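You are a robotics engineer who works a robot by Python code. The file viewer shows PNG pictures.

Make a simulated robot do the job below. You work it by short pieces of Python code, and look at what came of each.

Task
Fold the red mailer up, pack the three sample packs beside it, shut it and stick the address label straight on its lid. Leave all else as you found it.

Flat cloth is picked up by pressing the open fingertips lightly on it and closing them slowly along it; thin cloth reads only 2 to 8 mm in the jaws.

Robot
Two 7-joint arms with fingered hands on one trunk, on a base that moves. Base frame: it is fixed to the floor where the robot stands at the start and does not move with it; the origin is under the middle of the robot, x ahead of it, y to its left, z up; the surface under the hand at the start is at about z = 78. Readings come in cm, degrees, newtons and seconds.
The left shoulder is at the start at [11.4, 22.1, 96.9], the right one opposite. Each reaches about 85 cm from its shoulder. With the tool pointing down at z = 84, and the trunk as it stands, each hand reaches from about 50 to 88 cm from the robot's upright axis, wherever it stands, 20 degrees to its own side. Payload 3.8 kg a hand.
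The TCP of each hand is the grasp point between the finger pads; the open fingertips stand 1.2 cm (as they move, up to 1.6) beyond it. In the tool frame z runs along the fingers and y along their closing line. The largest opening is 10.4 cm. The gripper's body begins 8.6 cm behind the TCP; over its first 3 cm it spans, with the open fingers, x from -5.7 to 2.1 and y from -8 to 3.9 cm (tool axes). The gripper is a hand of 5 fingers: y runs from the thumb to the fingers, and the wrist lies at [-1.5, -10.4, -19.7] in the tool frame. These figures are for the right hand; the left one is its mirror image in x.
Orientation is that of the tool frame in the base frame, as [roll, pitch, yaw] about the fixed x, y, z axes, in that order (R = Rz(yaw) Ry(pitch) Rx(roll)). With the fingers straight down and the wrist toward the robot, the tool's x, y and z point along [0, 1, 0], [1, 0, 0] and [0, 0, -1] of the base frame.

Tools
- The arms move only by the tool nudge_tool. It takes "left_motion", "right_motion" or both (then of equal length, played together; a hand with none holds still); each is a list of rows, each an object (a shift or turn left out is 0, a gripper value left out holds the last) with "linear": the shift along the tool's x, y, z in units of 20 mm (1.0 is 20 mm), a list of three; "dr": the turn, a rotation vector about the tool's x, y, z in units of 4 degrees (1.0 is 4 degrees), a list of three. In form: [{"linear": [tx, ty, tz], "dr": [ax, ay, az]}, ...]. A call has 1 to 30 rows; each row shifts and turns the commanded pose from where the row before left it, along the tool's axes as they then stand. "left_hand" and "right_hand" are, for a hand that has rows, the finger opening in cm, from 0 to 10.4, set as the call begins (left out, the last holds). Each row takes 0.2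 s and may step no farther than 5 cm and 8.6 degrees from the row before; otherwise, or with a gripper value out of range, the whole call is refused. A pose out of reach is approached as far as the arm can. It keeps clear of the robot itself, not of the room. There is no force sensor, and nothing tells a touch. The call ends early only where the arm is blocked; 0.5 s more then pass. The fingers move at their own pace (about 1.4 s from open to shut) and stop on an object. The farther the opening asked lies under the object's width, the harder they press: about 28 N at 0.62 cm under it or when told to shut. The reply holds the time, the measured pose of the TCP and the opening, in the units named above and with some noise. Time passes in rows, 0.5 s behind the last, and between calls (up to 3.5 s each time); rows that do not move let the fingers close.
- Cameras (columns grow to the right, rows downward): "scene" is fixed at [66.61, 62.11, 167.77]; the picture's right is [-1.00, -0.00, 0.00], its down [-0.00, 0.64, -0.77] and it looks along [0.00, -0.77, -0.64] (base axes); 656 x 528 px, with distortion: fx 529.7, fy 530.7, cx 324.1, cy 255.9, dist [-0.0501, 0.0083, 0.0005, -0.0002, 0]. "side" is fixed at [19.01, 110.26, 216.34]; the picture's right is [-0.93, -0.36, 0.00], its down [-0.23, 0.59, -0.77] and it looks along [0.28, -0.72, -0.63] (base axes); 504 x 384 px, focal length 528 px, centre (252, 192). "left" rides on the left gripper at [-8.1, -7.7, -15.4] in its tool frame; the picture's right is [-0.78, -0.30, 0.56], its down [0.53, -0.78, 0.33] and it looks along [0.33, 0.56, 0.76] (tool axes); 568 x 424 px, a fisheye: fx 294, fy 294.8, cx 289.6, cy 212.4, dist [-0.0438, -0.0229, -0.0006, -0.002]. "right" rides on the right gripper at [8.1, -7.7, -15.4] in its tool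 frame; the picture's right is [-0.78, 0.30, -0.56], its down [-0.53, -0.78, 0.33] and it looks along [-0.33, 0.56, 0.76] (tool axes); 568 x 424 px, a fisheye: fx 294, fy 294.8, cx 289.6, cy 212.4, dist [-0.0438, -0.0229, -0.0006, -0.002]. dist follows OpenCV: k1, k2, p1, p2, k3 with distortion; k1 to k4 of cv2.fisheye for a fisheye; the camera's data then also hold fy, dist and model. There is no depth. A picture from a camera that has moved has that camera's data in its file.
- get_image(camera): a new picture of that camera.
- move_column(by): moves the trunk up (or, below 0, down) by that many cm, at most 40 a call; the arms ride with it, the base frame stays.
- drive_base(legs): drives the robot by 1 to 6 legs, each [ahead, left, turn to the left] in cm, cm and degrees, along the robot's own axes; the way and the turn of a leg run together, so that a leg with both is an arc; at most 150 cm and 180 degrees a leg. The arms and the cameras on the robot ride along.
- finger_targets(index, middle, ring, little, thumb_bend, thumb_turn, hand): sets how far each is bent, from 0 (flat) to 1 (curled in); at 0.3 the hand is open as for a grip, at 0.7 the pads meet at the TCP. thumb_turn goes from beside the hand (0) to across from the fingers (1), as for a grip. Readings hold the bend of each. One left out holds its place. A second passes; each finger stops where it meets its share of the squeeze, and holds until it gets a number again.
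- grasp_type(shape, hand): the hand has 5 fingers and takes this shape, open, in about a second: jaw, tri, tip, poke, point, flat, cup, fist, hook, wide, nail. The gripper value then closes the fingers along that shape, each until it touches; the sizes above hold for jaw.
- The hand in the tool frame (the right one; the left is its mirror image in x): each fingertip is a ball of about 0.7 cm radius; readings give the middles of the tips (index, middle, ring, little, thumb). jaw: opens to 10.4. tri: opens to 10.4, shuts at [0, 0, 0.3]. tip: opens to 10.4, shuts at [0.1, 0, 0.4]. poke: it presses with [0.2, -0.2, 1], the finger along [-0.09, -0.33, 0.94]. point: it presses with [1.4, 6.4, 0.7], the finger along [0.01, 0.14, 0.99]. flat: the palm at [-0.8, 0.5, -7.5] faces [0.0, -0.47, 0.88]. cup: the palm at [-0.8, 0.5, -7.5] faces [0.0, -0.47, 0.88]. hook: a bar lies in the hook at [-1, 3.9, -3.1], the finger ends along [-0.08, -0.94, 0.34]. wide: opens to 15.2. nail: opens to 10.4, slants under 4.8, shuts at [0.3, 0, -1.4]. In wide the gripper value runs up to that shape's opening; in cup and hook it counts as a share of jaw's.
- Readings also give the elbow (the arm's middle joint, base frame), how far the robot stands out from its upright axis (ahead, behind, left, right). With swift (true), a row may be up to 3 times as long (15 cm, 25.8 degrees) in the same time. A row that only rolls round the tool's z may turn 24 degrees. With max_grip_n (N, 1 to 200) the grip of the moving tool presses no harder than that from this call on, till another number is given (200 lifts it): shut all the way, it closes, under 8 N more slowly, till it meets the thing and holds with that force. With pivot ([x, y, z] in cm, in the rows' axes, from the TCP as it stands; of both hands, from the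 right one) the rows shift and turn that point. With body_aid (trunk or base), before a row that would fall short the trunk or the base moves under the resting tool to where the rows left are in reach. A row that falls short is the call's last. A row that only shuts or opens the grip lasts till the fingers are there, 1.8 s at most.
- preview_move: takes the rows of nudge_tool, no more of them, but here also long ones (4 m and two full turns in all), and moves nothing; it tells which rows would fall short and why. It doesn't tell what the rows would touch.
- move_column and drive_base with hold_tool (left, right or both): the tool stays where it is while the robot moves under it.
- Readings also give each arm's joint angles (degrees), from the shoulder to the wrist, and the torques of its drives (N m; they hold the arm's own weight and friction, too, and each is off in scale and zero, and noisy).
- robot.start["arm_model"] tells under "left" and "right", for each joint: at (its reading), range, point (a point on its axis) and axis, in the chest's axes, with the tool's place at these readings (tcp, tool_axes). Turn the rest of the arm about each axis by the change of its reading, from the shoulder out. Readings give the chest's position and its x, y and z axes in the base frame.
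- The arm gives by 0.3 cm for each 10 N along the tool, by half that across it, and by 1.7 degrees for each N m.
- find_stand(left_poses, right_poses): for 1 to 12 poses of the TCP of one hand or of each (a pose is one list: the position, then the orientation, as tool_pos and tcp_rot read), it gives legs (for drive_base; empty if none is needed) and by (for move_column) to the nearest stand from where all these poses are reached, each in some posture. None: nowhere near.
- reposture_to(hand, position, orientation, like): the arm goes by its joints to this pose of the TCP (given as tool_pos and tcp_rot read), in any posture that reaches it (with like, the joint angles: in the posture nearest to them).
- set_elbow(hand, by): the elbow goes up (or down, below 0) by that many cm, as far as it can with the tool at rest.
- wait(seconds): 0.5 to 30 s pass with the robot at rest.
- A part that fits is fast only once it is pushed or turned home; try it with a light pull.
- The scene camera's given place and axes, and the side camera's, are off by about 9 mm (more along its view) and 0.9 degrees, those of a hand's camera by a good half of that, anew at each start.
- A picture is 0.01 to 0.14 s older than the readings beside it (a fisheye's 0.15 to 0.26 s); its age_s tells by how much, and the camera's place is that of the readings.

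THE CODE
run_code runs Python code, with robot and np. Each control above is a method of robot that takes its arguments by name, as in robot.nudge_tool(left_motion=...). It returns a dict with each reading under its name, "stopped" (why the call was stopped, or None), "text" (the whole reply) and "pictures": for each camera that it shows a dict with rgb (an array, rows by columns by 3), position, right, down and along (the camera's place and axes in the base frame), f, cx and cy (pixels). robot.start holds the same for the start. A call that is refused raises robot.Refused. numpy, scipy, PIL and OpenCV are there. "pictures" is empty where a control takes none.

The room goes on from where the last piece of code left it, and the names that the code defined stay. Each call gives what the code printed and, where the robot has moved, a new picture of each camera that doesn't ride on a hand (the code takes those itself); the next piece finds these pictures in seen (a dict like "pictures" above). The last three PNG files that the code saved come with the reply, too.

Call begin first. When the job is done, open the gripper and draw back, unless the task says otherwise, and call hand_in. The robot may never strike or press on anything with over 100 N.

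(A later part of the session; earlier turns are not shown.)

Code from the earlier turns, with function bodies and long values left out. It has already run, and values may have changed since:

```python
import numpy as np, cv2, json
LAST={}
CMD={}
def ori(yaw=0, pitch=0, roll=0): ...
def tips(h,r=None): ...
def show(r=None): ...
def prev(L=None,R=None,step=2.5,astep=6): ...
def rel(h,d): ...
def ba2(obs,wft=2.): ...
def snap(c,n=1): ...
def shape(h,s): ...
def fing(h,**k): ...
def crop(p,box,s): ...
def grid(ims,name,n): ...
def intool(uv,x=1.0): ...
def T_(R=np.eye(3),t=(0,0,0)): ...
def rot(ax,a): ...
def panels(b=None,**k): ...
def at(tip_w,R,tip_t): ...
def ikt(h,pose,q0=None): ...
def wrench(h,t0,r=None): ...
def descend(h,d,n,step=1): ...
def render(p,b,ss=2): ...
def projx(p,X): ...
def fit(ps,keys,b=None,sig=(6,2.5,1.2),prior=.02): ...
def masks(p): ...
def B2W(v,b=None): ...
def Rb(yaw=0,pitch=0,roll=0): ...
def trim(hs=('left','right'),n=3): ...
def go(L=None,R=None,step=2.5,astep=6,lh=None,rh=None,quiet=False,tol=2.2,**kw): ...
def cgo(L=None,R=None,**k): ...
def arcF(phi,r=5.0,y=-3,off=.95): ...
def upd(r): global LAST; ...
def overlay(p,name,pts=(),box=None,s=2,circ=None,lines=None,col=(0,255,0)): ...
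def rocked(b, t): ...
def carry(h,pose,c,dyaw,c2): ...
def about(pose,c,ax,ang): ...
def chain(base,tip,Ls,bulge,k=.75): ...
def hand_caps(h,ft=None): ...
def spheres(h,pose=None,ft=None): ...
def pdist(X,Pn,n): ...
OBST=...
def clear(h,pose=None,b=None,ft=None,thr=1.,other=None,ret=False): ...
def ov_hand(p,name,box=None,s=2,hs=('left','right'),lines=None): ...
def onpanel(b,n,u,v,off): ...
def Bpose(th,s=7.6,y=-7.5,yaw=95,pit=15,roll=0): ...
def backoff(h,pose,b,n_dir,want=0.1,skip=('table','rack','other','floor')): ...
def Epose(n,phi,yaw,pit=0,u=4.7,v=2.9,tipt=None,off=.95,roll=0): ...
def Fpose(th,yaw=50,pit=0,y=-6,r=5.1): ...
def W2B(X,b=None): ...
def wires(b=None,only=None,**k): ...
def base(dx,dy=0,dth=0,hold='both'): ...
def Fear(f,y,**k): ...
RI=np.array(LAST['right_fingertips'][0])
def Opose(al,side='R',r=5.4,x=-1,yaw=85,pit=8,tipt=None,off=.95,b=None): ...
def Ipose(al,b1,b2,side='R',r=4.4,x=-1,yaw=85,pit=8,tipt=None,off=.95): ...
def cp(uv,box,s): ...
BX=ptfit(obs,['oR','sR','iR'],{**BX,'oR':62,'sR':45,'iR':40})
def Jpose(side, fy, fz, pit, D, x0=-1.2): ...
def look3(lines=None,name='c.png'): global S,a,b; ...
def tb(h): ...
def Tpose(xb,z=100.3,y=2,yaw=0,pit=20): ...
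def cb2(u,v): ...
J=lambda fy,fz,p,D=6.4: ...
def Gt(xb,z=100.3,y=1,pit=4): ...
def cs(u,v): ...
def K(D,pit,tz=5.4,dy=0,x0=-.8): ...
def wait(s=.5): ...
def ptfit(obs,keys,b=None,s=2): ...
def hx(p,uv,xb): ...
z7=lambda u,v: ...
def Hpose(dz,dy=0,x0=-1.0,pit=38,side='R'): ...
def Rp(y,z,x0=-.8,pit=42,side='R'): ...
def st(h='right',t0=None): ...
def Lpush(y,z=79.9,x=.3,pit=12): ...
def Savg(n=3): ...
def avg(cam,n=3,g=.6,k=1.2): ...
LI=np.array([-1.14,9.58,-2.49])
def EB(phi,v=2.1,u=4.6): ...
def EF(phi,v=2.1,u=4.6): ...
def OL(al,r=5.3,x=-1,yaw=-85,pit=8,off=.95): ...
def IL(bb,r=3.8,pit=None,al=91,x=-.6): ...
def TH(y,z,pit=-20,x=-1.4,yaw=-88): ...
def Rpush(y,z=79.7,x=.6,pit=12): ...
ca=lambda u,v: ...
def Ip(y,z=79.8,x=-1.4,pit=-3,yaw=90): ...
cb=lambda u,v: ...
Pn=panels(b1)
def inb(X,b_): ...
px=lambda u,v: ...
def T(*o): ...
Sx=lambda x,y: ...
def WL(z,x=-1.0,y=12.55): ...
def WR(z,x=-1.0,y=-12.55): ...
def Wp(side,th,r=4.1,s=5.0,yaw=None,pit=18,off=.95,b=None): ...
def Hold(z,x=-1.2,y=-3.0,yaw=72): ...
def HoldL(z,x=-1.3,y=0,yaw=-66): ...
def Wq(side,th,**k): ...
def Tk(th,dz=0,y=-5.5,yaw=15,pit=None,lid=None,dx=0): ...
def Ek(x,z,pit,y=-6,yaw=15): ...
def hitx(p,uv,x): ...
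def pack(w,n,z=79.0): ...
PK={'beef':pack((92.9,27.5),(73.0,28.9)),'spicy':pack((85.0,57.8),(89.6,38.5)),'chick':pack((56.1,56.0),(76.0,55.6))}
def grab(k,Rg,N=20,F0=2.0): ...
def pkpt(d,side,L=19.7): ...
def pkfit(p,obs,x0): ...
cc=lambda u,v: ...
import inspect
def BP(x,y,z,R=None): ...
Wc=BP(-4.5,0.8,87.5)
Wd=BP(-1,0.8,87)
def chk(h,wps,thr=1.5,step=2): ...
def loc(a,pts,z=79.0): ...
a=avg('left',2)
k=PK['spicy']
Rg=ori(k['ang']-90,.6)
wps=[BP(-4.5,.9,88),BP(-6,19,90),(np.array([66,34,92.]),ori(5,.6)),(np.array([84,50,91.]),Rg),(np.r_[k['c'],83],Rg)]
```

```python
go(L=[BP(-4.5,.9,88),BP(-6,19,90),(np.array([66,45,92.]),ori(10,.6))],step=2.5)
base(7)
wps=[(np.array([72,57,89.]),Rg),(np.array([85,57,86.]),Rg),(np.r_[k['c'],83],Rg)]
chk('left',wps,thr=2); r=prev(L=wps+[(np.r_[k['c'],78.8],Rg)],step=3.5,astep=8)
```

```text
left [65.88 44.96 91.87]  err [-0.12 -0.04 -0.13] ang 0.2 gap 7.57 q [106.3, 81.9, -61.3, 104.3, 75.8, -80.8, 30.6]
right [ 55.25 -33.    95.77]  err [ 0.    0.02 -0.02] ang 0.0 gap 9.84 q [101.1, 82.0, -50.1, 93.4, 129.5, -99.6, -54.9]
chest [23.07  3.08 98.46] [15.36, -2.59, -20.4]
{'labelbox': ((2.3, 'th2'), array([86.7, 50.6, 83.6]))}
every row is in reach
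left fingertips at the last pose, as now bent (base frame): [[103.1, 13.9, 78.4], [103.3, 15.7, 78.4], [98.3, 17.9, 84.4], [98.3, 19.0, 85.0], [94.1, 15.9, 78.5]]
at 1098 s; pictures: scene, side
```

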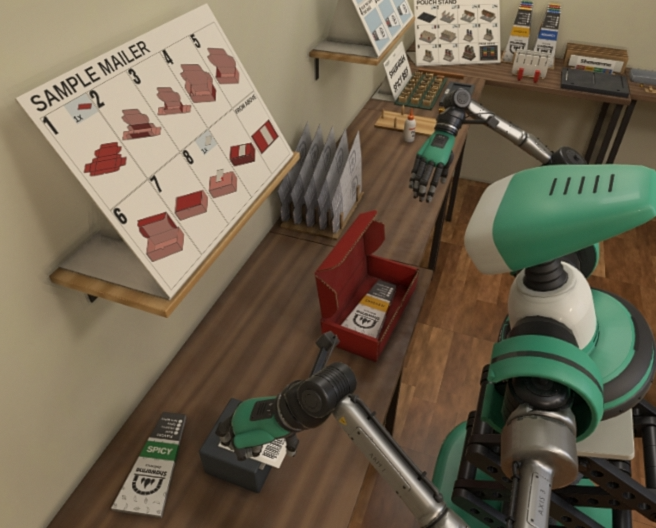

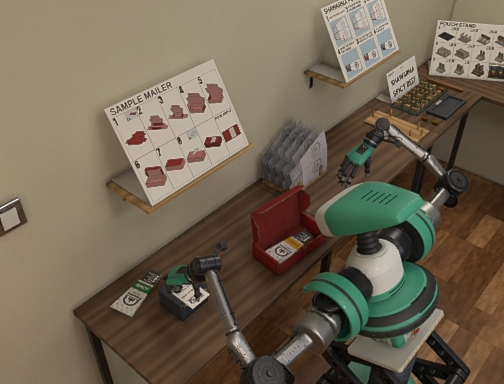

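```python
LP1=avg('left',4); overlay(LP1,'b.png')
go(L=wps[:1],step=2); LP2=avg('left',4); overlay(LP2,'c.png')
go(L=wps[1:],step=1.5,lh=8.3)
a=avg('left',3); overlay(a,'a.png',tips('left'),lines=[k['line']]); print(LAST['left_elbow'])
```

```text
left [72.07 56.87 89.22]  err [ 0.07 -0.13  0.22] ang 0.4 gap 7.57 q [101.2, 88.3, -60.2, 90.9, 80.2, -73.4, 15.4]
right [ 55.23 -33.02  95.74]  err [ 0.   -0.01  0.  ] ang 0.0 gap 9.84 q [99.3, 97.5, -49.3, 106.4, 139.0, -96.6, -56.1]
left [87.12 48.83 82.98]  err [ 0.02 -0.17 -0.02] ang 0.3 gap 8.21 q [101.6, 58.0, -64.0, 67.0, 65.4, -68.7, 20.4]
right [ 55.25 -33.01  95.73]  err [ 0.02 -0.   -0.01] ang 0.0 gap 9.84 q [99.2, 97.5, -49.4, 106.4, 138.9, -96.6, -56.2]
[58.79, 30.16, 95.6]
at 1103 s; pictures: scene, side, b.png, c.png, a.png
```

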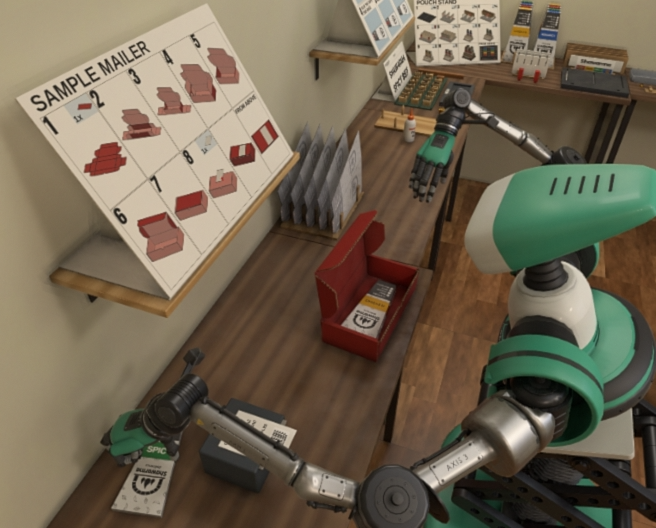

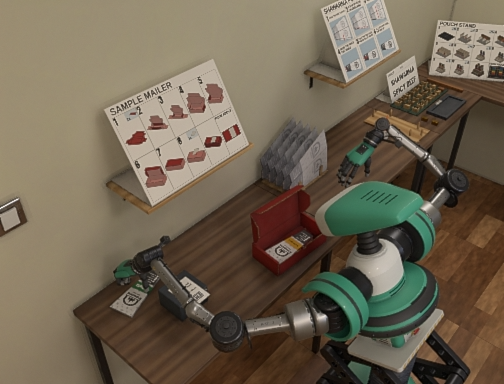

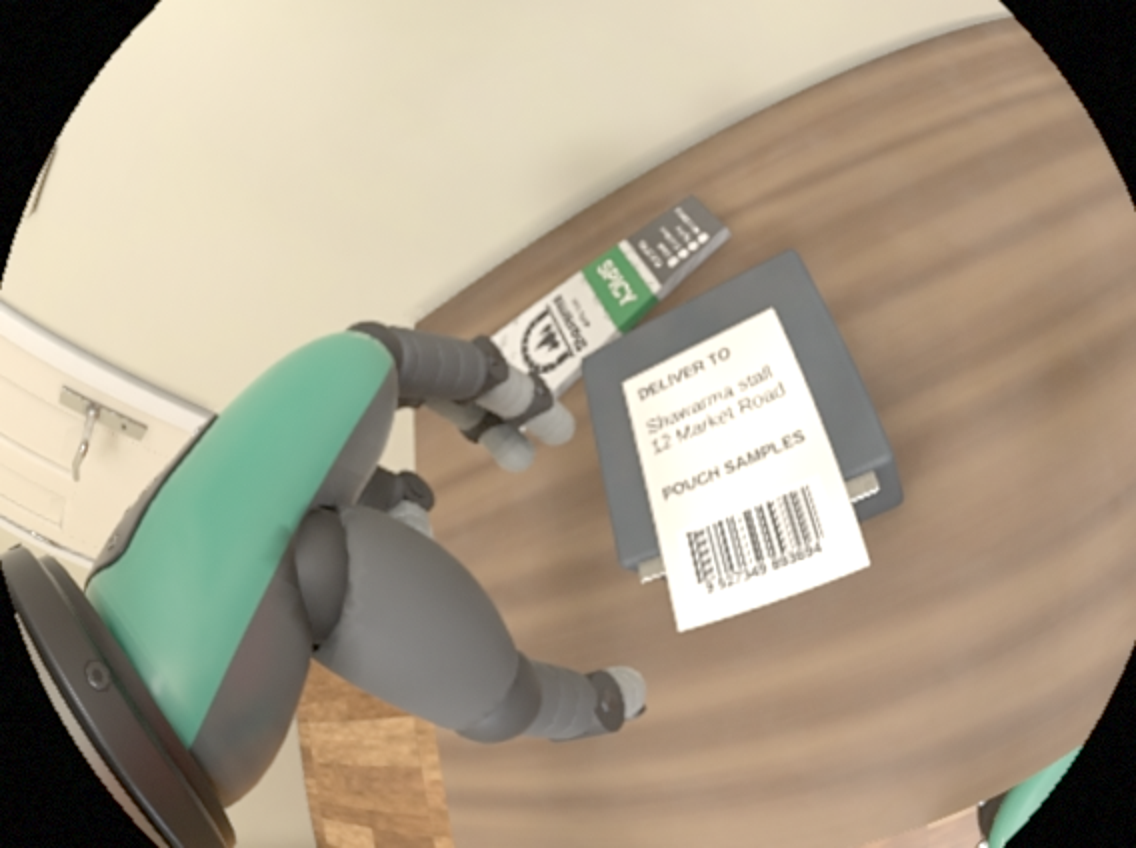

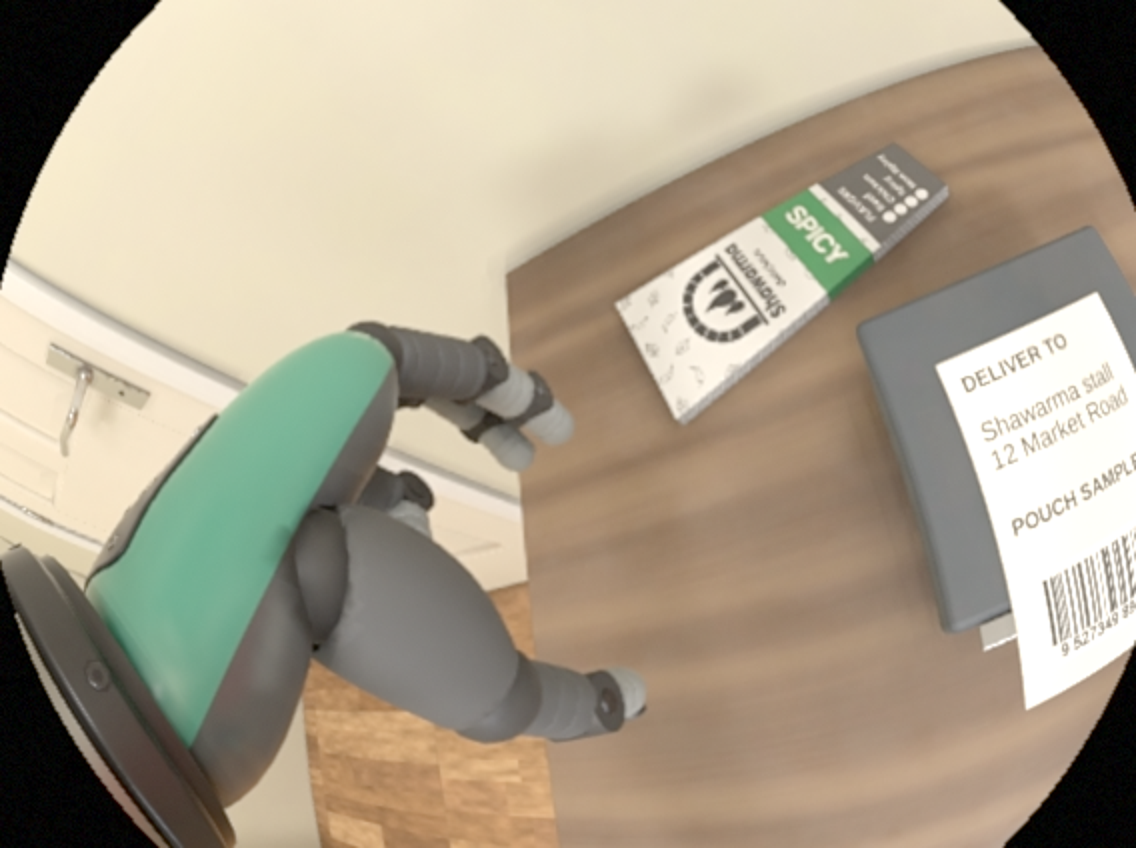

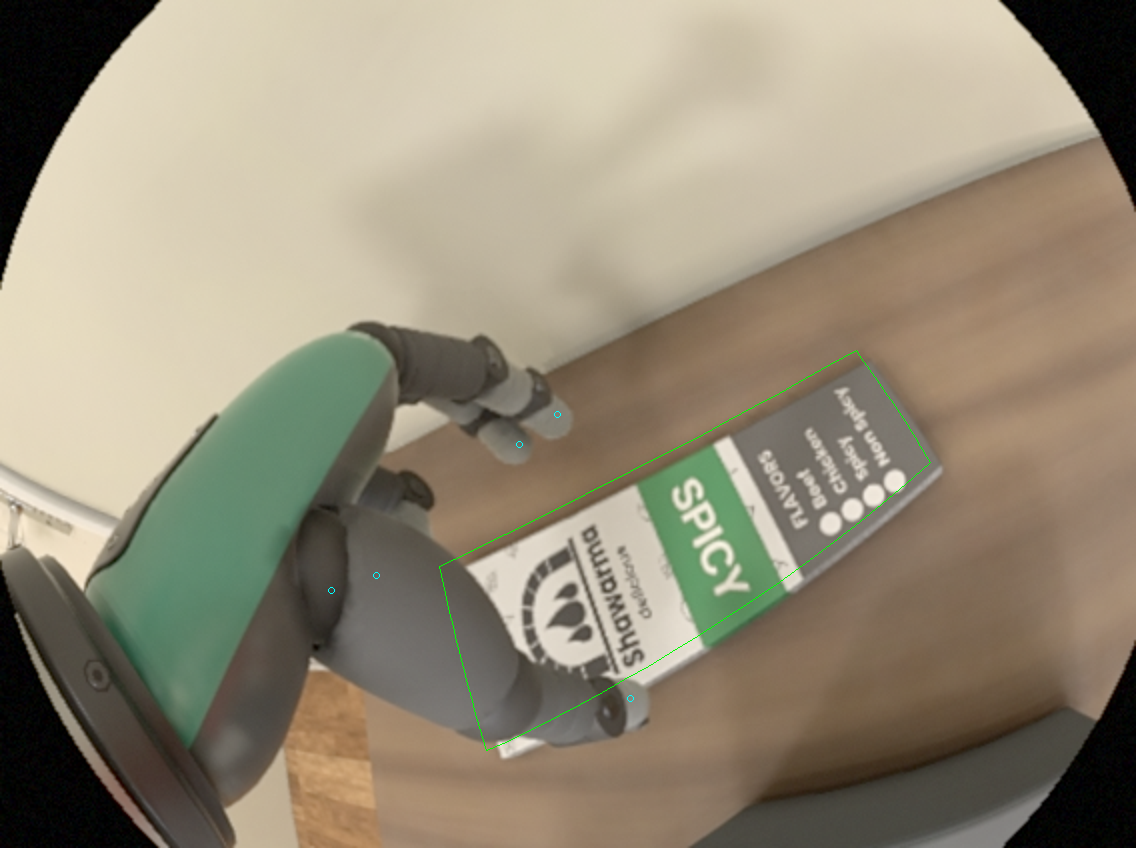

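```python
k=PK['spicy']=loc(a,[(869,360),(941,466),(637,485),(703,647)]); print(k['c'],k['ang'])
Rg=ori(k['ang']-90,.6); print(clear('left',(np.r_[k['c'],79],Rg),thr=2))
go(L=(np.r_[k['c'],81.2],Rg),quiet=True,step=.8)
t0=grab(k,Rg,N=5,F0=3.0)
print(np.array(LAST['left_fingertips']),LAST['left_bend'])
a=avg('left',2); overlay(a,'b.png',tips('left'))
go(L=rel('left',[0,0,2.2]),step=.3,quiet=True); wait(1.5)
print(np.array(LAST['left_fingertips']),LAST['left_bend']); show()
a=avg('left',2); overlay(a,'a.png',tips('left'))
```

```text
[[91.42, 38.74], [87.04, 37.65], [90.11, 48.25], [83.74, 46.74]] [np.float64(4.51), np.float64(6.55)]
len 9.579318807511997
[86.71 48.37] 103.91860675673541
{'labelbox': (1.8, 'th2'), 'table': (-0.2, 'th3')}
79.3 [79.04 79.06 85.01 85.66 79.07] [ 0.45 -1.19  0.  ]
79.15 [78.79 78.81 84.76 85.41 78.82] [-1.15 -0.73  1.  ]
79.0 [78.75 78.79 84.71 85.36 78.74] [ 2.31 -0.19  2.53]
78.9 [78.74 78.78 84.68 85.34 78.75] [-0.97 -0.6   4.26]
[[90.54 48.28 78.87]
 [90.42 50.13 78.9 ]
 [85.39 50.51 84.82]
 [85.06 51.65 85.47]
 [82.56 47.3  78.89]] [ 1.52 -0.55  4.21]
left [86.75 48.3  79.24]  err [ 0.04 -0.07  0.34] ang 0.2 gap 6.62 q [99.4, 60.4, -68.1, 70.8, 65.7, -63.7, 24.6]
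right [ 55.2  -33.04  95.74]  err [-0.03 -0.03  0.  ] ang 0.0 gap 9.84 q [99.5, 97.4, -49.0, 106.4, 139.0, -96.9, -55.9]
[[-0.92  3.67  0.41]
 [ 0.91  4.    0.39]
 [ 2.47 -0.73 -5.59]
 [ 3.66 -0.77 -6.24]
 [ 0.02 -4.31  0.3 ]] [0.46, 0.45, 0.96, 0.97, 0.44, 0.99]
[[-0.92  3.67  0.41]
 [ 0.83  3.88  0.44]
 [ 2.56 -0.61 -6.37]
 [ 3.68 -0.57 -6.9 ]
 [ 0.01 -4.24  0.28]] [0.47, 0.46, 1.0, 1.0, 0.44, 0.99]
left [86.75 48.3  80.9 ]  err [ 0.04 -0.07 -0.2 ] ang 0.4 gap 6.56 q [101.2, 59.9, -67.2, 70.3, 65.9, -66.5, 23.7]
right [ 55.25 -33.    95.74]  err [0.02 0.01 0.  ] ang 0.0 gap 9.84 q [99.5, 97.4, -49.0, 106.4, 139.0, -96.9, -55.9]
at 1112 s; pictures: scene, side, b.png, a.png
```

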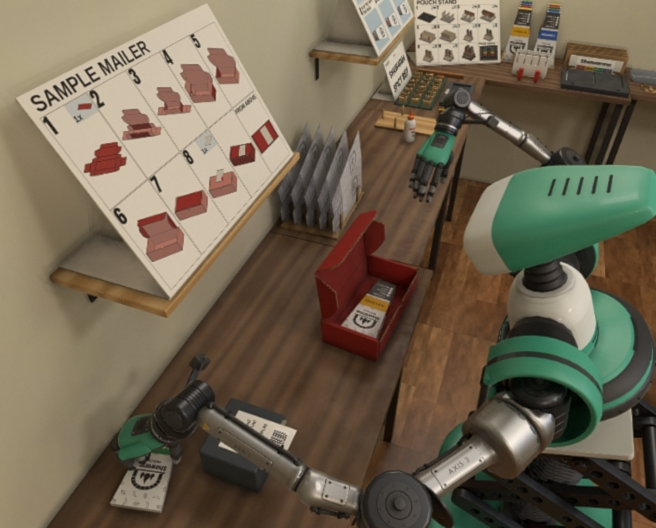

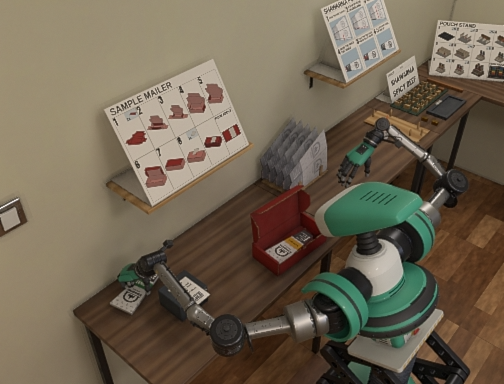

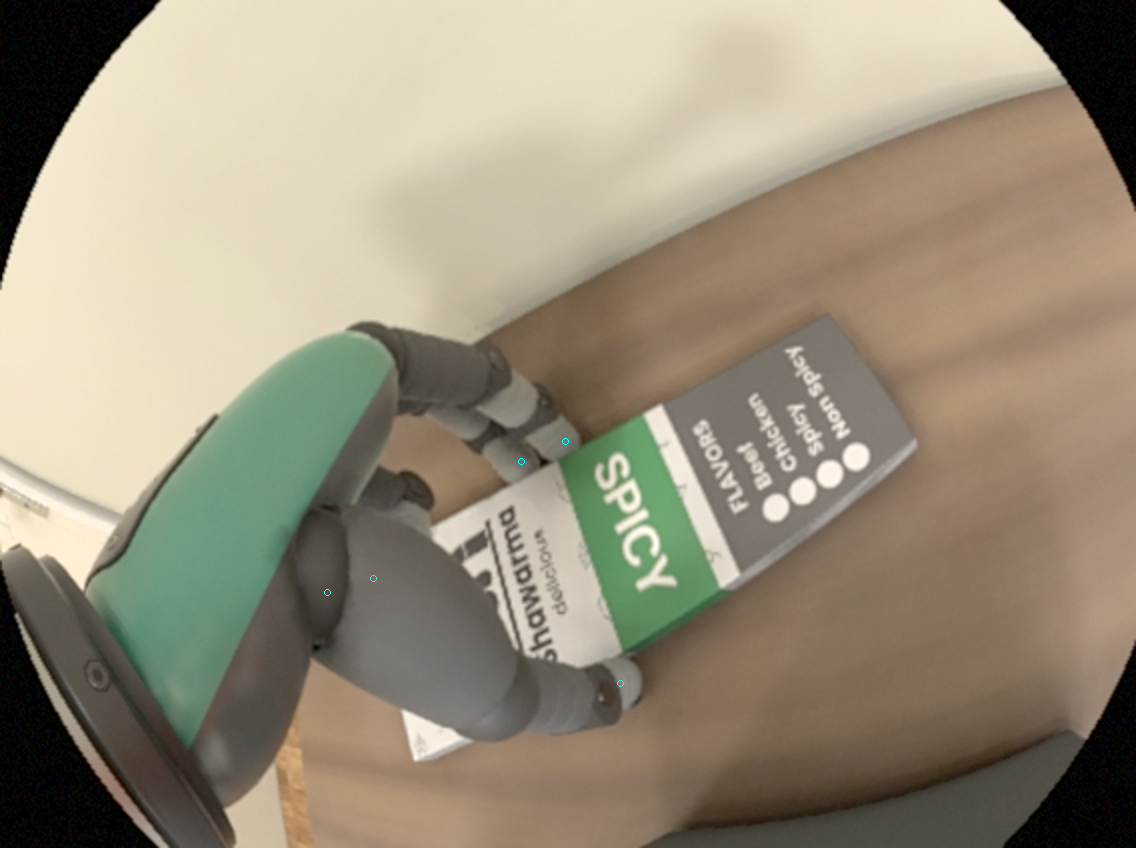

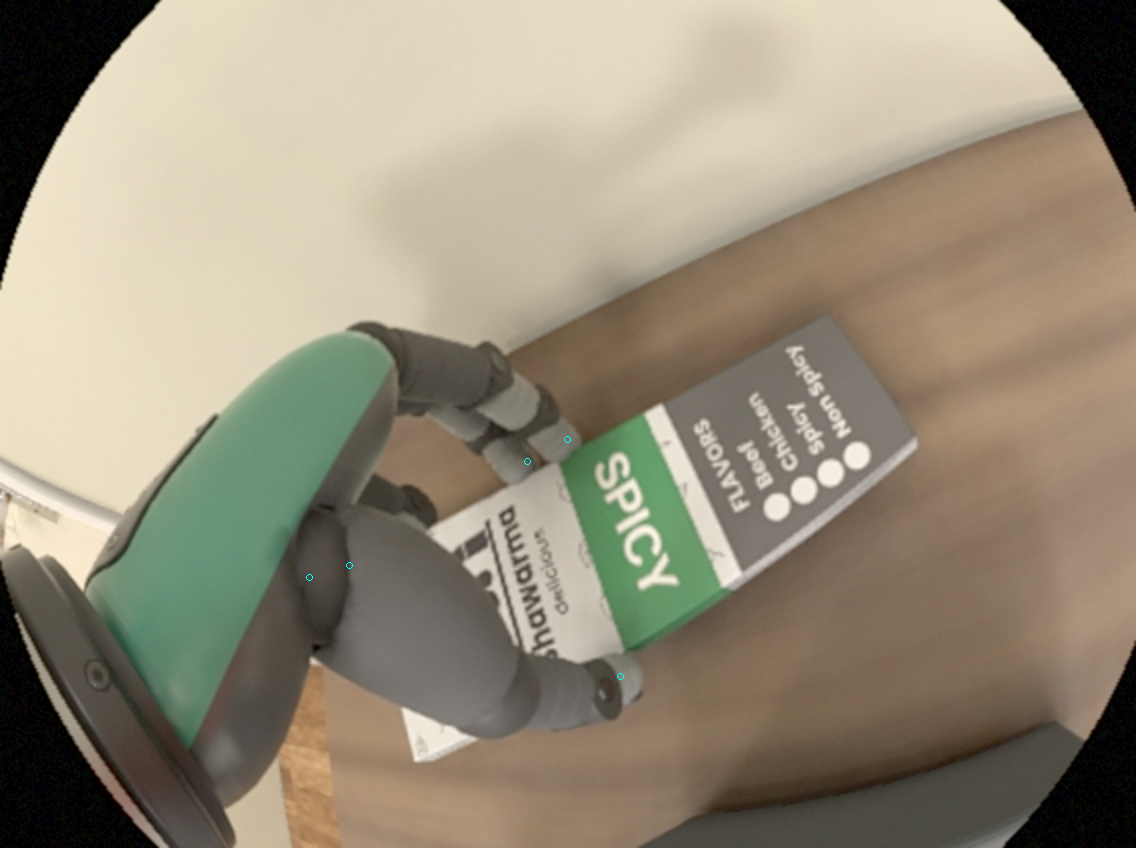

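```python
wps=[(np.r_[k['c'],83],Rg),(np.array([86,56,88.5]),Rg),(np.array([72,56,90.]),Rg)]
chk('left',wps,thr=2); r=prev(L=wps)
go(L=wps,step=1.0,astep=2.5)
base(-7)
wps=[(np.array([60,40,90.5]),ori(5,.6)),BP(-5.5,22,88.5),Wc,BP(-1,.6,87)]
r=prev(L=wps)
go(L=wps,step=1.0,astep=2.5)
a=avg('left',2); overlay(a,'a.png',tips('left'),lines=wires(BX))
```

```text
{'labelbox': ((2.1, 'th2'), array([86.7, 48.4, 83. ]))}
every row is in reach
left fingertips at the last pose, as now bent (base frame): [[90.6, 25.9, 89.6], [91.0, 27.7, 89.6], [86.7, 29.8, 96.3], [86.8, 31.0, 96.8], [82.9, 27.7, 89.6]]
left [72.12 55.91 90.03]  err [ 0.12 -0.09  0.03] ang 0.3 gap 6.53 q [102.7, 87.5, -59.9, 91.9, 79.1, -75.4, 17.4]
right [ 55.21 -33.01  95.75]  err [-0.02  0.    0.01] ang 0.0 gap 9.84 q [99.4, 97.5, -49.2, 106.4, 139.0, -96.7, -56.0]
chest [16.15  3.08 98.5 ] [9.13, -0.23, -20.5]
every row is in reach
left fingertips at the last pose, as now bent (base frame): [[59.2, -24.6, 86.8], [60.1, -23.2, 86.8], [56.8, -19.8, 93.5], [57.2, -18.7, 94.0], [52.4, -20.5, 86.8]]
left [60.38 -1.14 87.12]  err [-0.03  0.08  0.12] ang 0.3 gap 6.44 q [113.3, 21.2, -75.1, 112.0, 59.3, -99.3, 79.4]
right [ 55.35 -32.86  95.78]  err [-0.   -0.02  0.  ] ang 0.0 gap 9.84 q [98.8, 81.5, -46.4, 93.4, 129.1, -100.4, -54.0]
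at 1135 s; pictures: scene, side, a.png
```

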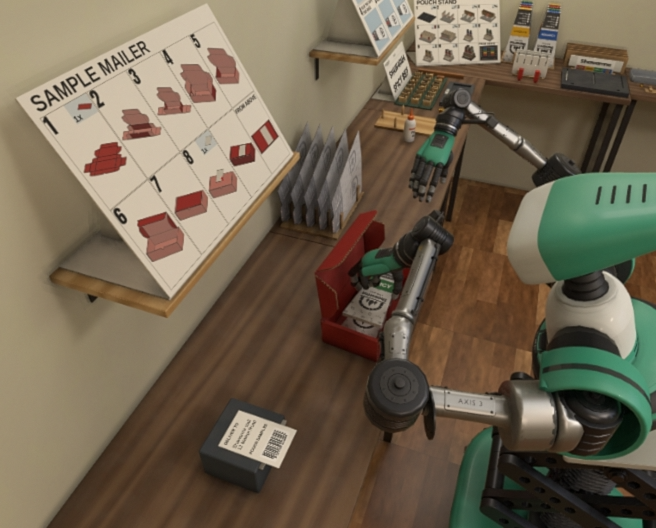

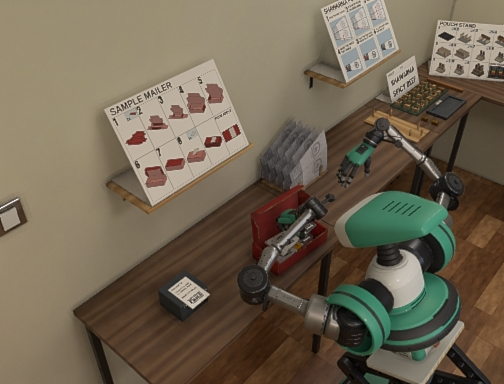

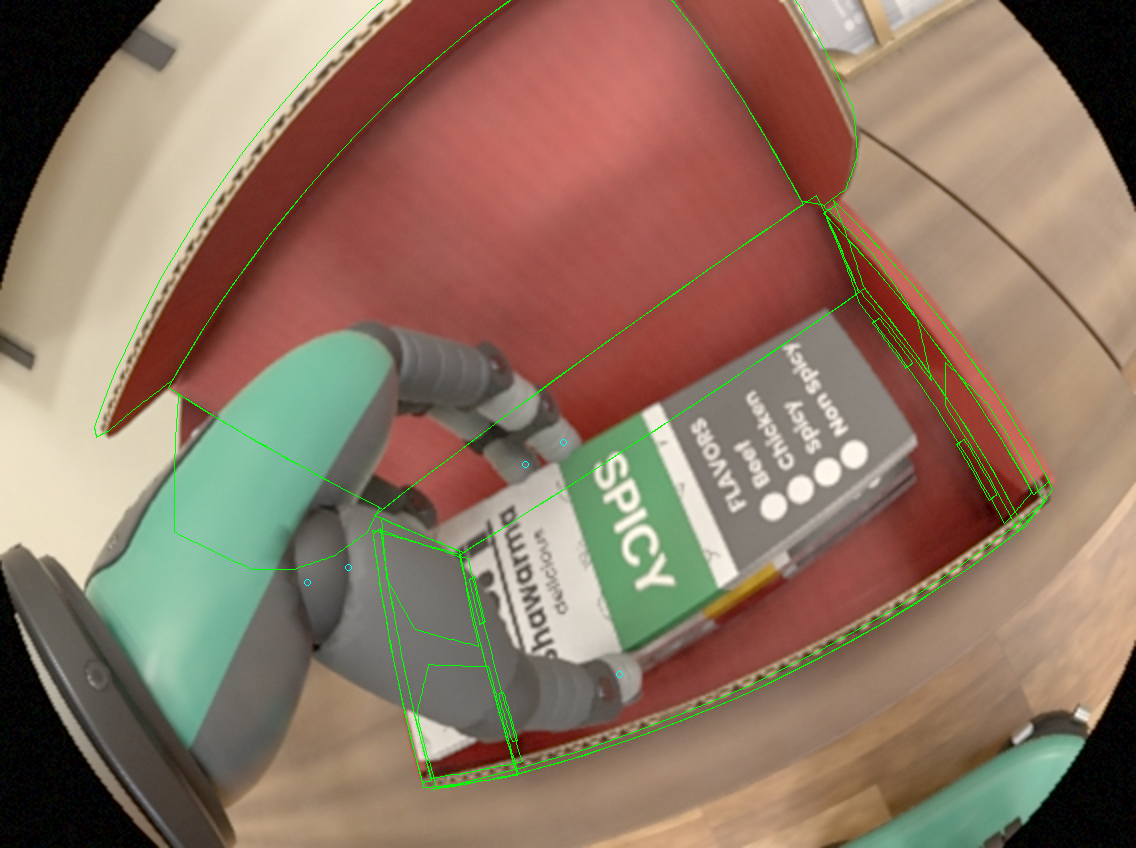

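```python
go(L=[BP(0,.55,85.5),BP(0.35,.55,83.5),BP(0.35,.55,82.2)],step=.6)
descend('left',[0,0,-.2],3,step=.3)
a=avg('left',2); overlay(a,'b.png',tips('left'),lines=wires(BX))
go(L=CMD['left'],lh=7.8,quiet=True); wait(.6); print(tb('left').round(2))
go(L=[BP(0.1,.55,84),BP(-.5,.55,87.5)],step=.8)
a=avg('left',4); overlay(a,'a.png',tips('left'),lines=wires(BX))
```

```text
left [61.88 -1.25 82.21]  err [0.12 0.13 0.01] ang 0.3 gap 6.44 q [109.1, 22.0, -80.0, 111.4, 53.7, -94.3, 80.1]
right [ 55.35 -32.85  95.78]  err [-0.01 -0.01  0.  ] ang 0.0 gap 9.84 q [98.6, 81.6, -46.5, 93.4, 129.1, -100.3, -54.1]
[61.75 -1.38 82.  ] err [ 0.09  0.18 -0.04] rot [ 0.1  -0.01  0.32] F [-0.5 -0.7  0.1] tipz [81.64 81.56 88.33 88.86 81.67] dtip [0. 0. 0. 0. 0.]
[61.75 -1.38 81.8 ] err [0.03 0.23 0.13] rot [ 0.1  -0.01  0.32] F [ 0.5 -0.4 -0.7] tipz [81.61 81.53 88.3  88.83 81.64] dtip [0. 0. 0. 0. 0.]
[61.75 -1.38 81.6 ] err [-0.    0.23  0.03] rot [ 0.1  -0.01  0.32] F [ 0.5 -1.2 -0.4] tipz [81.31 81.23 88.   88.53 81.34] dtip [0. 0. 0. 0. 0.]
[[ 4.79 -0.3  81.26]
 [ 4.93  1.63 81.22]
 [-0.47  3.14 87.13]
 [-0.54  4.28 87.82]
 [-4.39  0.67 81.22]]
left [60.99 -1.2  87.41]  err [ 0.08  0.11 -0.09] ang 0.3 gap 7.8 q [114.2, 21.0, -75.4, 110.9, 59.8, -98.7, 78.8]
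right [ 55.34 -32.85  95.78]  err [-0.02 -0.02  0.  ] ang 0.0 gap 9.84 q [99.0, 81.5, -46.2, 93.4, 129.1, -100.6, -53.9]
at 1144 s; pictures: scene, side, b.png, a.png
```

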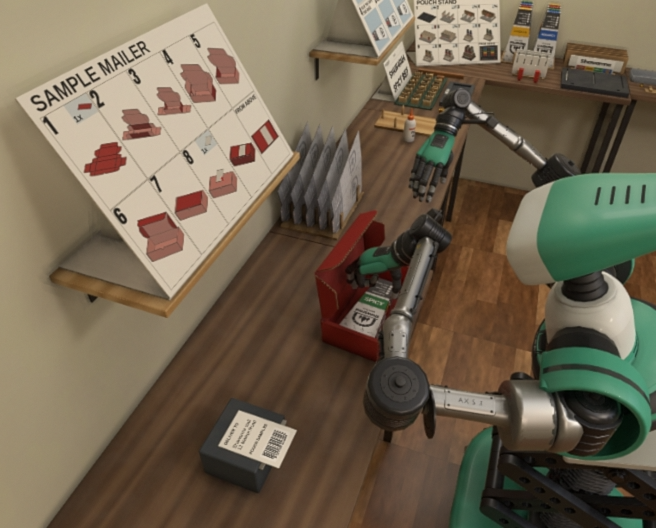

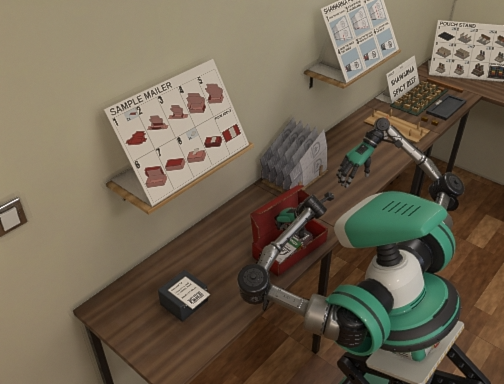

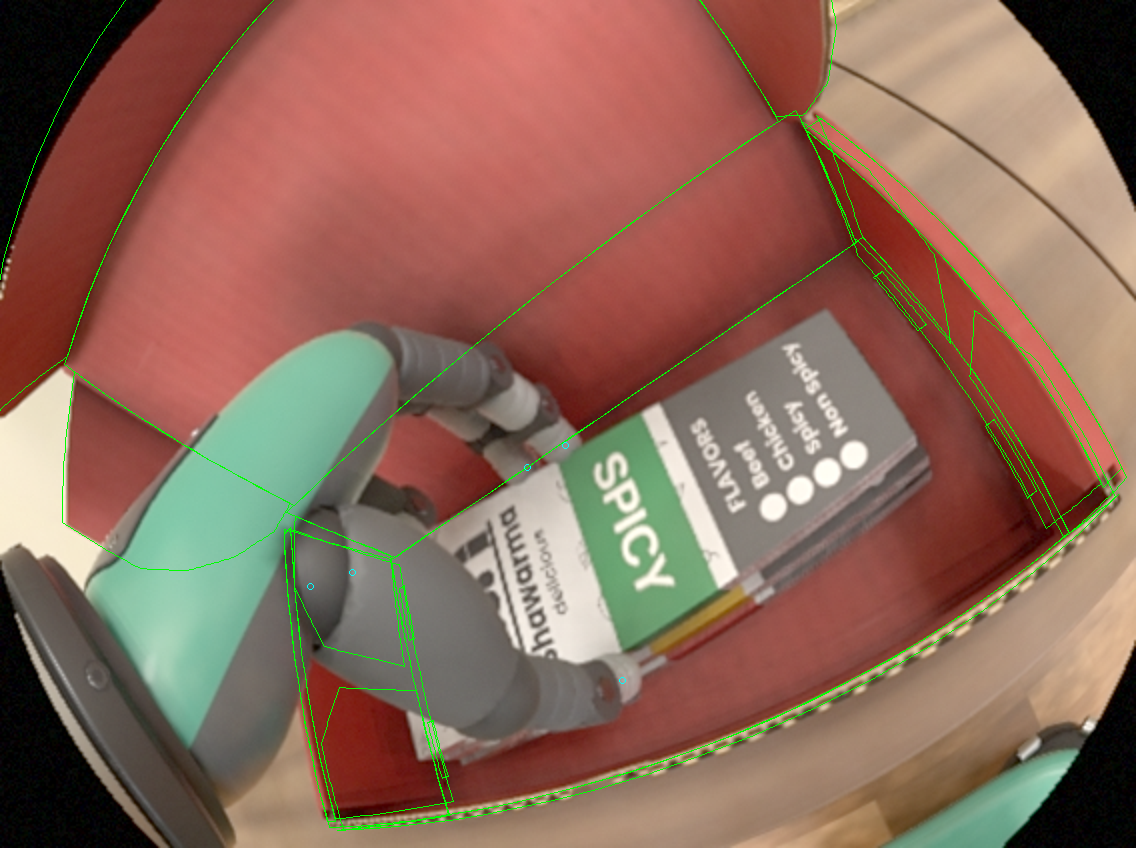

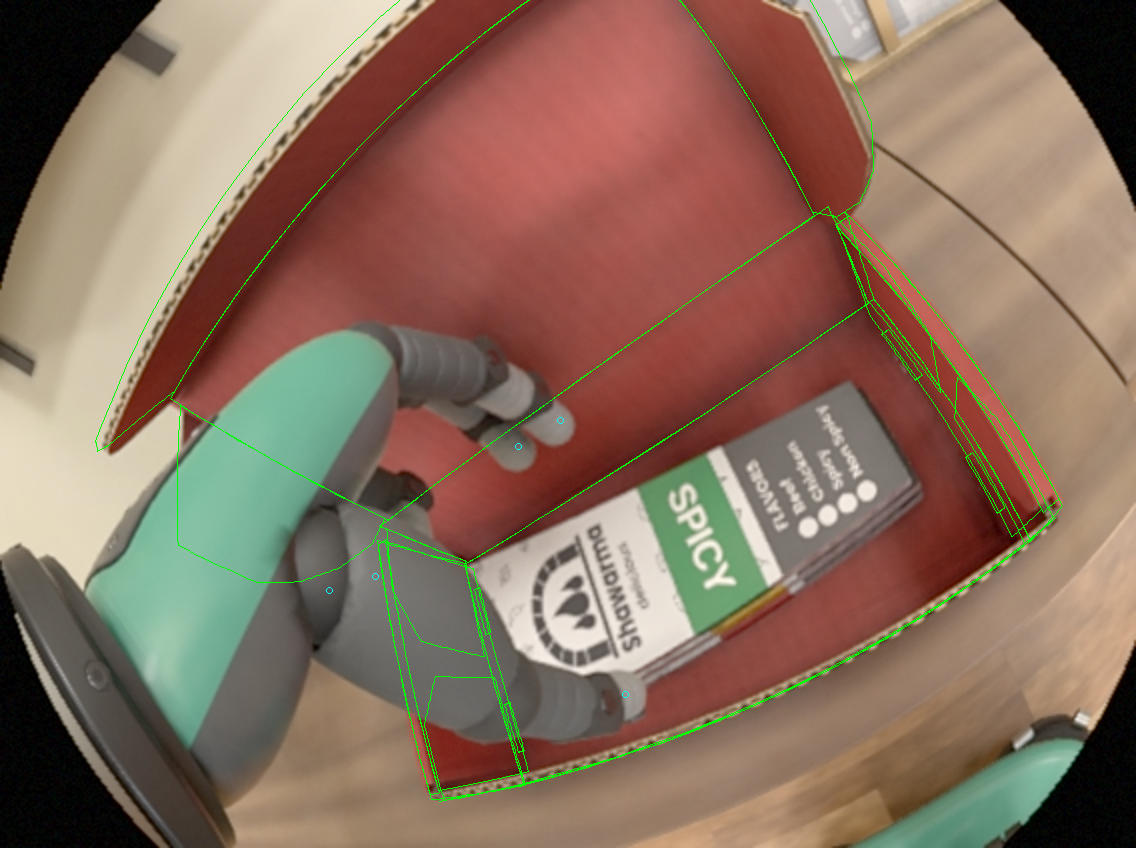

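```python
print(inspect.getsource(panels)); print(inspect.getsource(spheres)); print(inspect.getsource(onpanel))
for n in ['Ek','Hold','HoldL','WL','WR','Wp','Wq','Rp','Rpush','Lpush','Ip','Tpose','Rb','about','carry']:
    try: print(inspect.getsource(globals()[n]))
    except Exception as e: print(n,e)
Pn=panels(BX)
for n in ['floor','F','B','lid','tuck','wL','iL','sL','oL']:
    print(n,[W2B(q).round(2).tolist() for q in Pn[n]])
```

```text
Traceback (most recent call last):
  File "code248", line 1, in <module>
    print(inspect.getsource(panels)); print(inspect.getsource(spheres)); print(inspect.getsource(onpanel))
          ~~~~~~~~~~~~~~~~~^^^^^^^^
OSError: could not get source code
at 1144 s; pictures: none, as the robot has not moved
```

```python
Pn=panels(BX); print(Pn.keys())
for n in ['floor','F','B','lid','tuck','wL','iL','sL','oL']:
    print(n,[W2B(q).round(2).tolist() for q in Pn[n]])
for n in ['lid','tuck','wL','wR','B']:
    M=np.linalg.inv(Pn['M'+n]); print(n,'local',[(M@np.r_[q,1])[:2].round(2).tolist() for q in Pn[n]], 'origin',W2B(Pn['M'+n][:3,3]).round(2),'axes',Pn['M'+n][:3,:3].T.round(2).tolist())
```

```text
dict_keys(['floor', 'Mfloor', 'F', 'MF', 'B', 'MB', 'lid', 'Mlid', 'tuck', 'Mtuck', 'wL', 'MwL', 'eBL', 'MeBL', 'eFL', 'MeFL', 'oL', 'MoL', 'sL', 'MsL', 'iL', 'MiL', 'wR', 'MwR', 'eBR', 'MeBR', 'eFR', 'MeFR', 'oR', 'MoR', 'sR', 'MsR', 'iR', 'MiR'])
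floor [[-6.5, -12.85, 78.13], [6.5, -12.85, 78.13], [6.5, 12.85, 78.13], [-6.5, 12.85, 78.13], [-6.5, -12.85, 78.13]]
F [[-6.5, 12.5, 78.13], [-6.68, 12.5, 84.33], [-6.68, -12.5, 84.33], [-6.5, -12.5, 78.13], [-6.5, 12.5, 78.13]]
B [[6.5, -12.5, 78.13], [7.23, -12.5, 84.44], [7.23, 12.5, 84.44], [6.5, 12.5, 78.13], [6.5, -12.5, 78.13]]
lid [[7.23, -11.8, 84.44], [9.31, -11.8, 96.76], [9.31, 11.8, 96.76], [7.23, 11.8, 84.44], [7.23, -11.8, 84.44]]
tuck [[9.31, -11.3, 96.76], [5.56, -11.3, 99.25], [4.81, -10.9, 99.75], [4.4, -9.8, 100.03], [4.4, 9.8, 100.03], [4.81, 10.9, 99.75], [5.56, 11.3, 99.25], [9.31, 11.3, 96.76], [9.31, -11.3, 96.76]]
wL [[7.26, 11.8, 84.64], [5.92, 12.26, 85.27], [4.48, 12.82, 87.03], [3.49, 13.25, 89.13], [3.07, 13.5, 91.23], [3.72, 13.5, 95.07], [9.21, 11.8, 96.17], [7.26, 11.8, 84.64]]
iL [[6.2, 12.17, 84.45], [5.9, 12.17, 78.25], [-5.9, 12.17, 78.25], [-6.2, 12.17, 84.45], [6.2, 12.17, 84.45]]
sL [[6.3, 12.85, 84.43], [6.3, 12.17, 84.45], [-6.3, 12.17, 84.45], [-6.3, 12.85, 84.43], [6.3, 12.85, 84.43]]
oL [[6.55, 12.85, 78.13], [6.55, 12.85, 84.43], [-6.55, 12.85, 84.43], [-6.55, 12.85, 78.13], [6.55, 12.85, 78.13]]
lid local [[0.0, -11.8], [12.5, -11.8], [12.5, 11.8], [-0.0, 11.8], [0.0, -11.8]] origin [ 7.23  0.   84.44] axes [[0.17, -0.01, 0.99], [0.08, 1.0, 0.0], [-0.98, 0.08, 0.17]]
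tuck local [[0.0, -11.3], [4.5, -11.3], [5.4, -10.9], [5.9, -9.8], [5.9, 9.8], [5.4, 10.9], [4.5, 11.3], [0.0, 11.3], [0.0, -11.3]] origin [ 9.31  0.   96.76] axes [[-0.83, 0.07, 0.55], [0.08, 1.0, 0.0], [-0.55, 0.05, -0.83]]
wL local [[-0.0, -0.2], [1.5, -0.6], [3.3, -2.1], [4.7, -4.0], [5.5, -6.0], [5.5, -9.9], [0.0, -11.9], [-0.0, -0.2]] origin [ 7.23 11.8  84.44] axes [[-0.91, 0.39, 0.16], [-0.17, 0.01, -0.99], [-0.38, -0.92, 0.05]]
wR local [[0.0, 0.2], [1.5, 0.6], [3.3, 2.1], [4.7, 4.0], [5.5, 6.0], [5.5, 9.9], [0.0, 11.9], [0.0, 0.2]] origin [  7.23 -11.8   84.44] axes [[-0.97, -0.17, 0.16], [0.17, -0.01, 0.99], [-0.17, 0.98, 0.04]]
B local [[0.0, -12.5], [6.35, -12.5], [6.35, 12.5], [0.0, 12.5], [0.0, -12.5]] origin [ 6.5   0.   78.13] axes [[0.11, -0.01, 0.99], [0.08, 1.0, 0.0], [-0.99, 0.08, 0.11]]
at 1144 s; pictures: none, as the robot has not moved
```

```python
go(L=[BP(-4.5,.9,88.5),BP(-7,14,93),(B2W([-4,27,98]),Rb(-60,10))],step=2.5,max_grip_n=200)
for h in ('left','right'):
    shape(h,'point'); fing(h,index=0)
    print(h,np.array(LAST[h+'_fingertips']).round(2).tolist())
def SQ(side,th,B=83.4,lid=-3,u=4.2,v=8.0,pit=18,out=0):
    sg=1 if side=='L' else -1; b={**BX,'w'+side:th,'B':B,'lid':lid}
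    q=onpanel(b,'w'+side,u,-sg*v,-.93)+Rb(0,0)@np.zeros(3)+rot('z',BX['yaw'])@np.array([0,sg*out,0])
    return at(q,Rb(-sg*90,pit),LI if side=='L' else RI)
for s,h in (('L','left'),('R','right')):
    for kw in [dict(th=73,out=4),dict(th=98),dict(th=98,B=90,lid=25),dict(th=98,B=90,lid=52)]:
        p=SQ(s,**kw); b_={**BX,'B':kw.get('B',83.4),'lid':kw.get('lid',-3),'wL':kw['th'],'wR':kw['th']}
        print(s,kw,W2B(p[0]+p[1]@np.array(LI if s=='L' else RI)).round(2),clear(h,p,b_,thr=1.5))
r=prev(L=[SQ('L',73,out=4),SQ('L',98),SQ('L',98,90,52)],R=[SQ('R',73,out=4),SQ('R',98),SQ('R',98,90,52)])
```

```text
left [59.59 25.43 97.93]  err [-0.05  0.09 -0.07] ang 0.2 gap 7.8 q [101.8, 71.1, -46.4, 106.1, 118.4, -81.1, -24.0]
right [ 55.36 -32.83  95.78]  err [0.01 0.   0.  ] ang 0.0 gap 9.84 q [99.0, 81.5, -46.2, 93.4, 129.1, -100.6, -53.9]
left [[-1.24, 9.47, -2.16], [0.96, -0.76, -5.58], [2.47, -1.02, -6.29], [3.71, -0.95, -6.62], [-1.76, 3.15, -2.59]]
right [[1.25, 9.62, -2.51], [-0.97, -0.7, -5.7], [-2.5, -1.0, -6.28], [-3.66, -0.96, -6.78], [1.89, 3.09, -2.68]]
L {'th': 73, 'out': 4} [ 4.87 17.92 92.95] {}
L {'th': 98} [ 4.34 12.14 93.04] {'wL': (0.1, 'idx3')}
L {'th': 98, 'B': 90, 'lid': 25} [-0.77 12.14 89.92] {'wL': (0.1, 'idx3')}
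L {'th': 98, 'B': 90, 'lid': 52} [-2.44 12.14 86.03] {'wL': (0.1, 'idx3'), 'eFL': (1.1, 'idx3'), 'oL': (0.8, 'idx3'), 'sL': (0.7, 'idx3'), 'iL': (0.7, 'idx3')}
R {'th': 73, 'out': 4} [  4.87 -17.92  92.95] {}
R {'th': 98} [  4.34 -12.14  93.04] {'wR': (0.0, 'idx3')}
R {'th': 98, 'B': 90, 'lid': 25} [ -0.77 -12.14  89.92] {'wR': (0.0, 'idx3')}
R {'th': 98, 'B': 90, 'lid': 52} [ -2.44 -12.14  86.03] {'wR': (0.0, 'idx3'), 'eFR': (1.1, 'idx3'), 'oR': (0.9, 'idx3'), 'sR': (0.7, 'idx3'), 'iR': (0.7, 'idx3')}
every row is in reach
left fingertips at the last pose, as now bent (base frame): [[59.8, -11.1, 86.0], [66.3, -2.3, 85.9], [68.0, -2.5, 86.3], [69.1, -3.1, 86.6], [61.9, -5.3, 84.1]]
right fingertips at the last pose, as now bent (base frame): [[49.2, -33.1, 86.2], [46.5, -43.8, 86.0], [47.7, -44.9, 86.4], [48.7, -45.5, 86.9], [45.9, -38.5, 84.2]]
at 1155 s; pictures: scene, side
```

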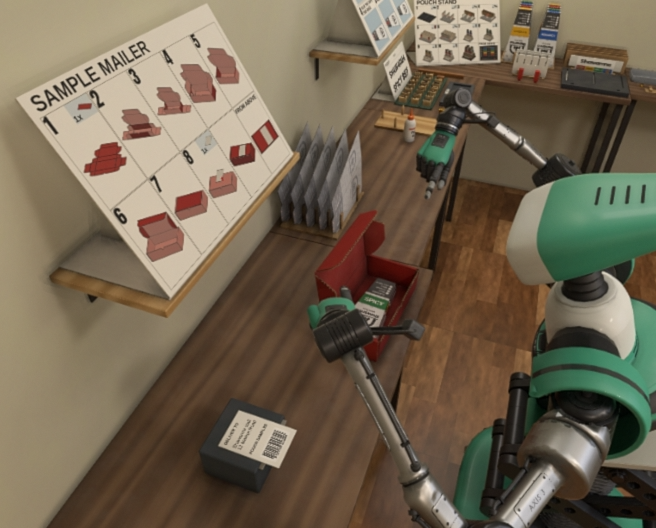

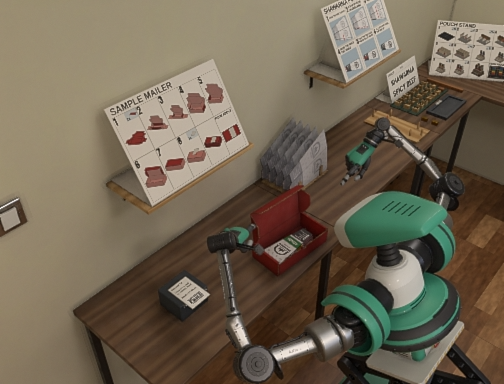

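```python
chk('left',[SQ('L',73,out=4)],thr=2); chk('right',[SQ('R',73,out=4)],thr=2)
go(L=SQ('L',73,out=4),R=SQ('R',73,out=4),step=2)
a=avg('left',3); b=avg('right',3); S=snap('scene')
overlay(a,'a.png',tips('left'),lines=wires(BX)); overlay(b,'b.png',tips('right'),lines=wires(BX))
```

```text
{}
{}
left [69.71 23.97 87.74]  err [0.15 0.21 0.12] ang 0.4 gap 5.06 q [95.9, 45.5, -51.0, 66.6, 122.6, -95.0, -68.5]
right [ 65.06 -28.68  87.86]  err [-0.08 -0.11  0.24] ang 0.3 gap 5.05 q [89.8, 66.1, -49.0, 76.7, 129.9, -92.1, -69.4]
at 1157 s; pictures: scene, side, a.png, b.png
```

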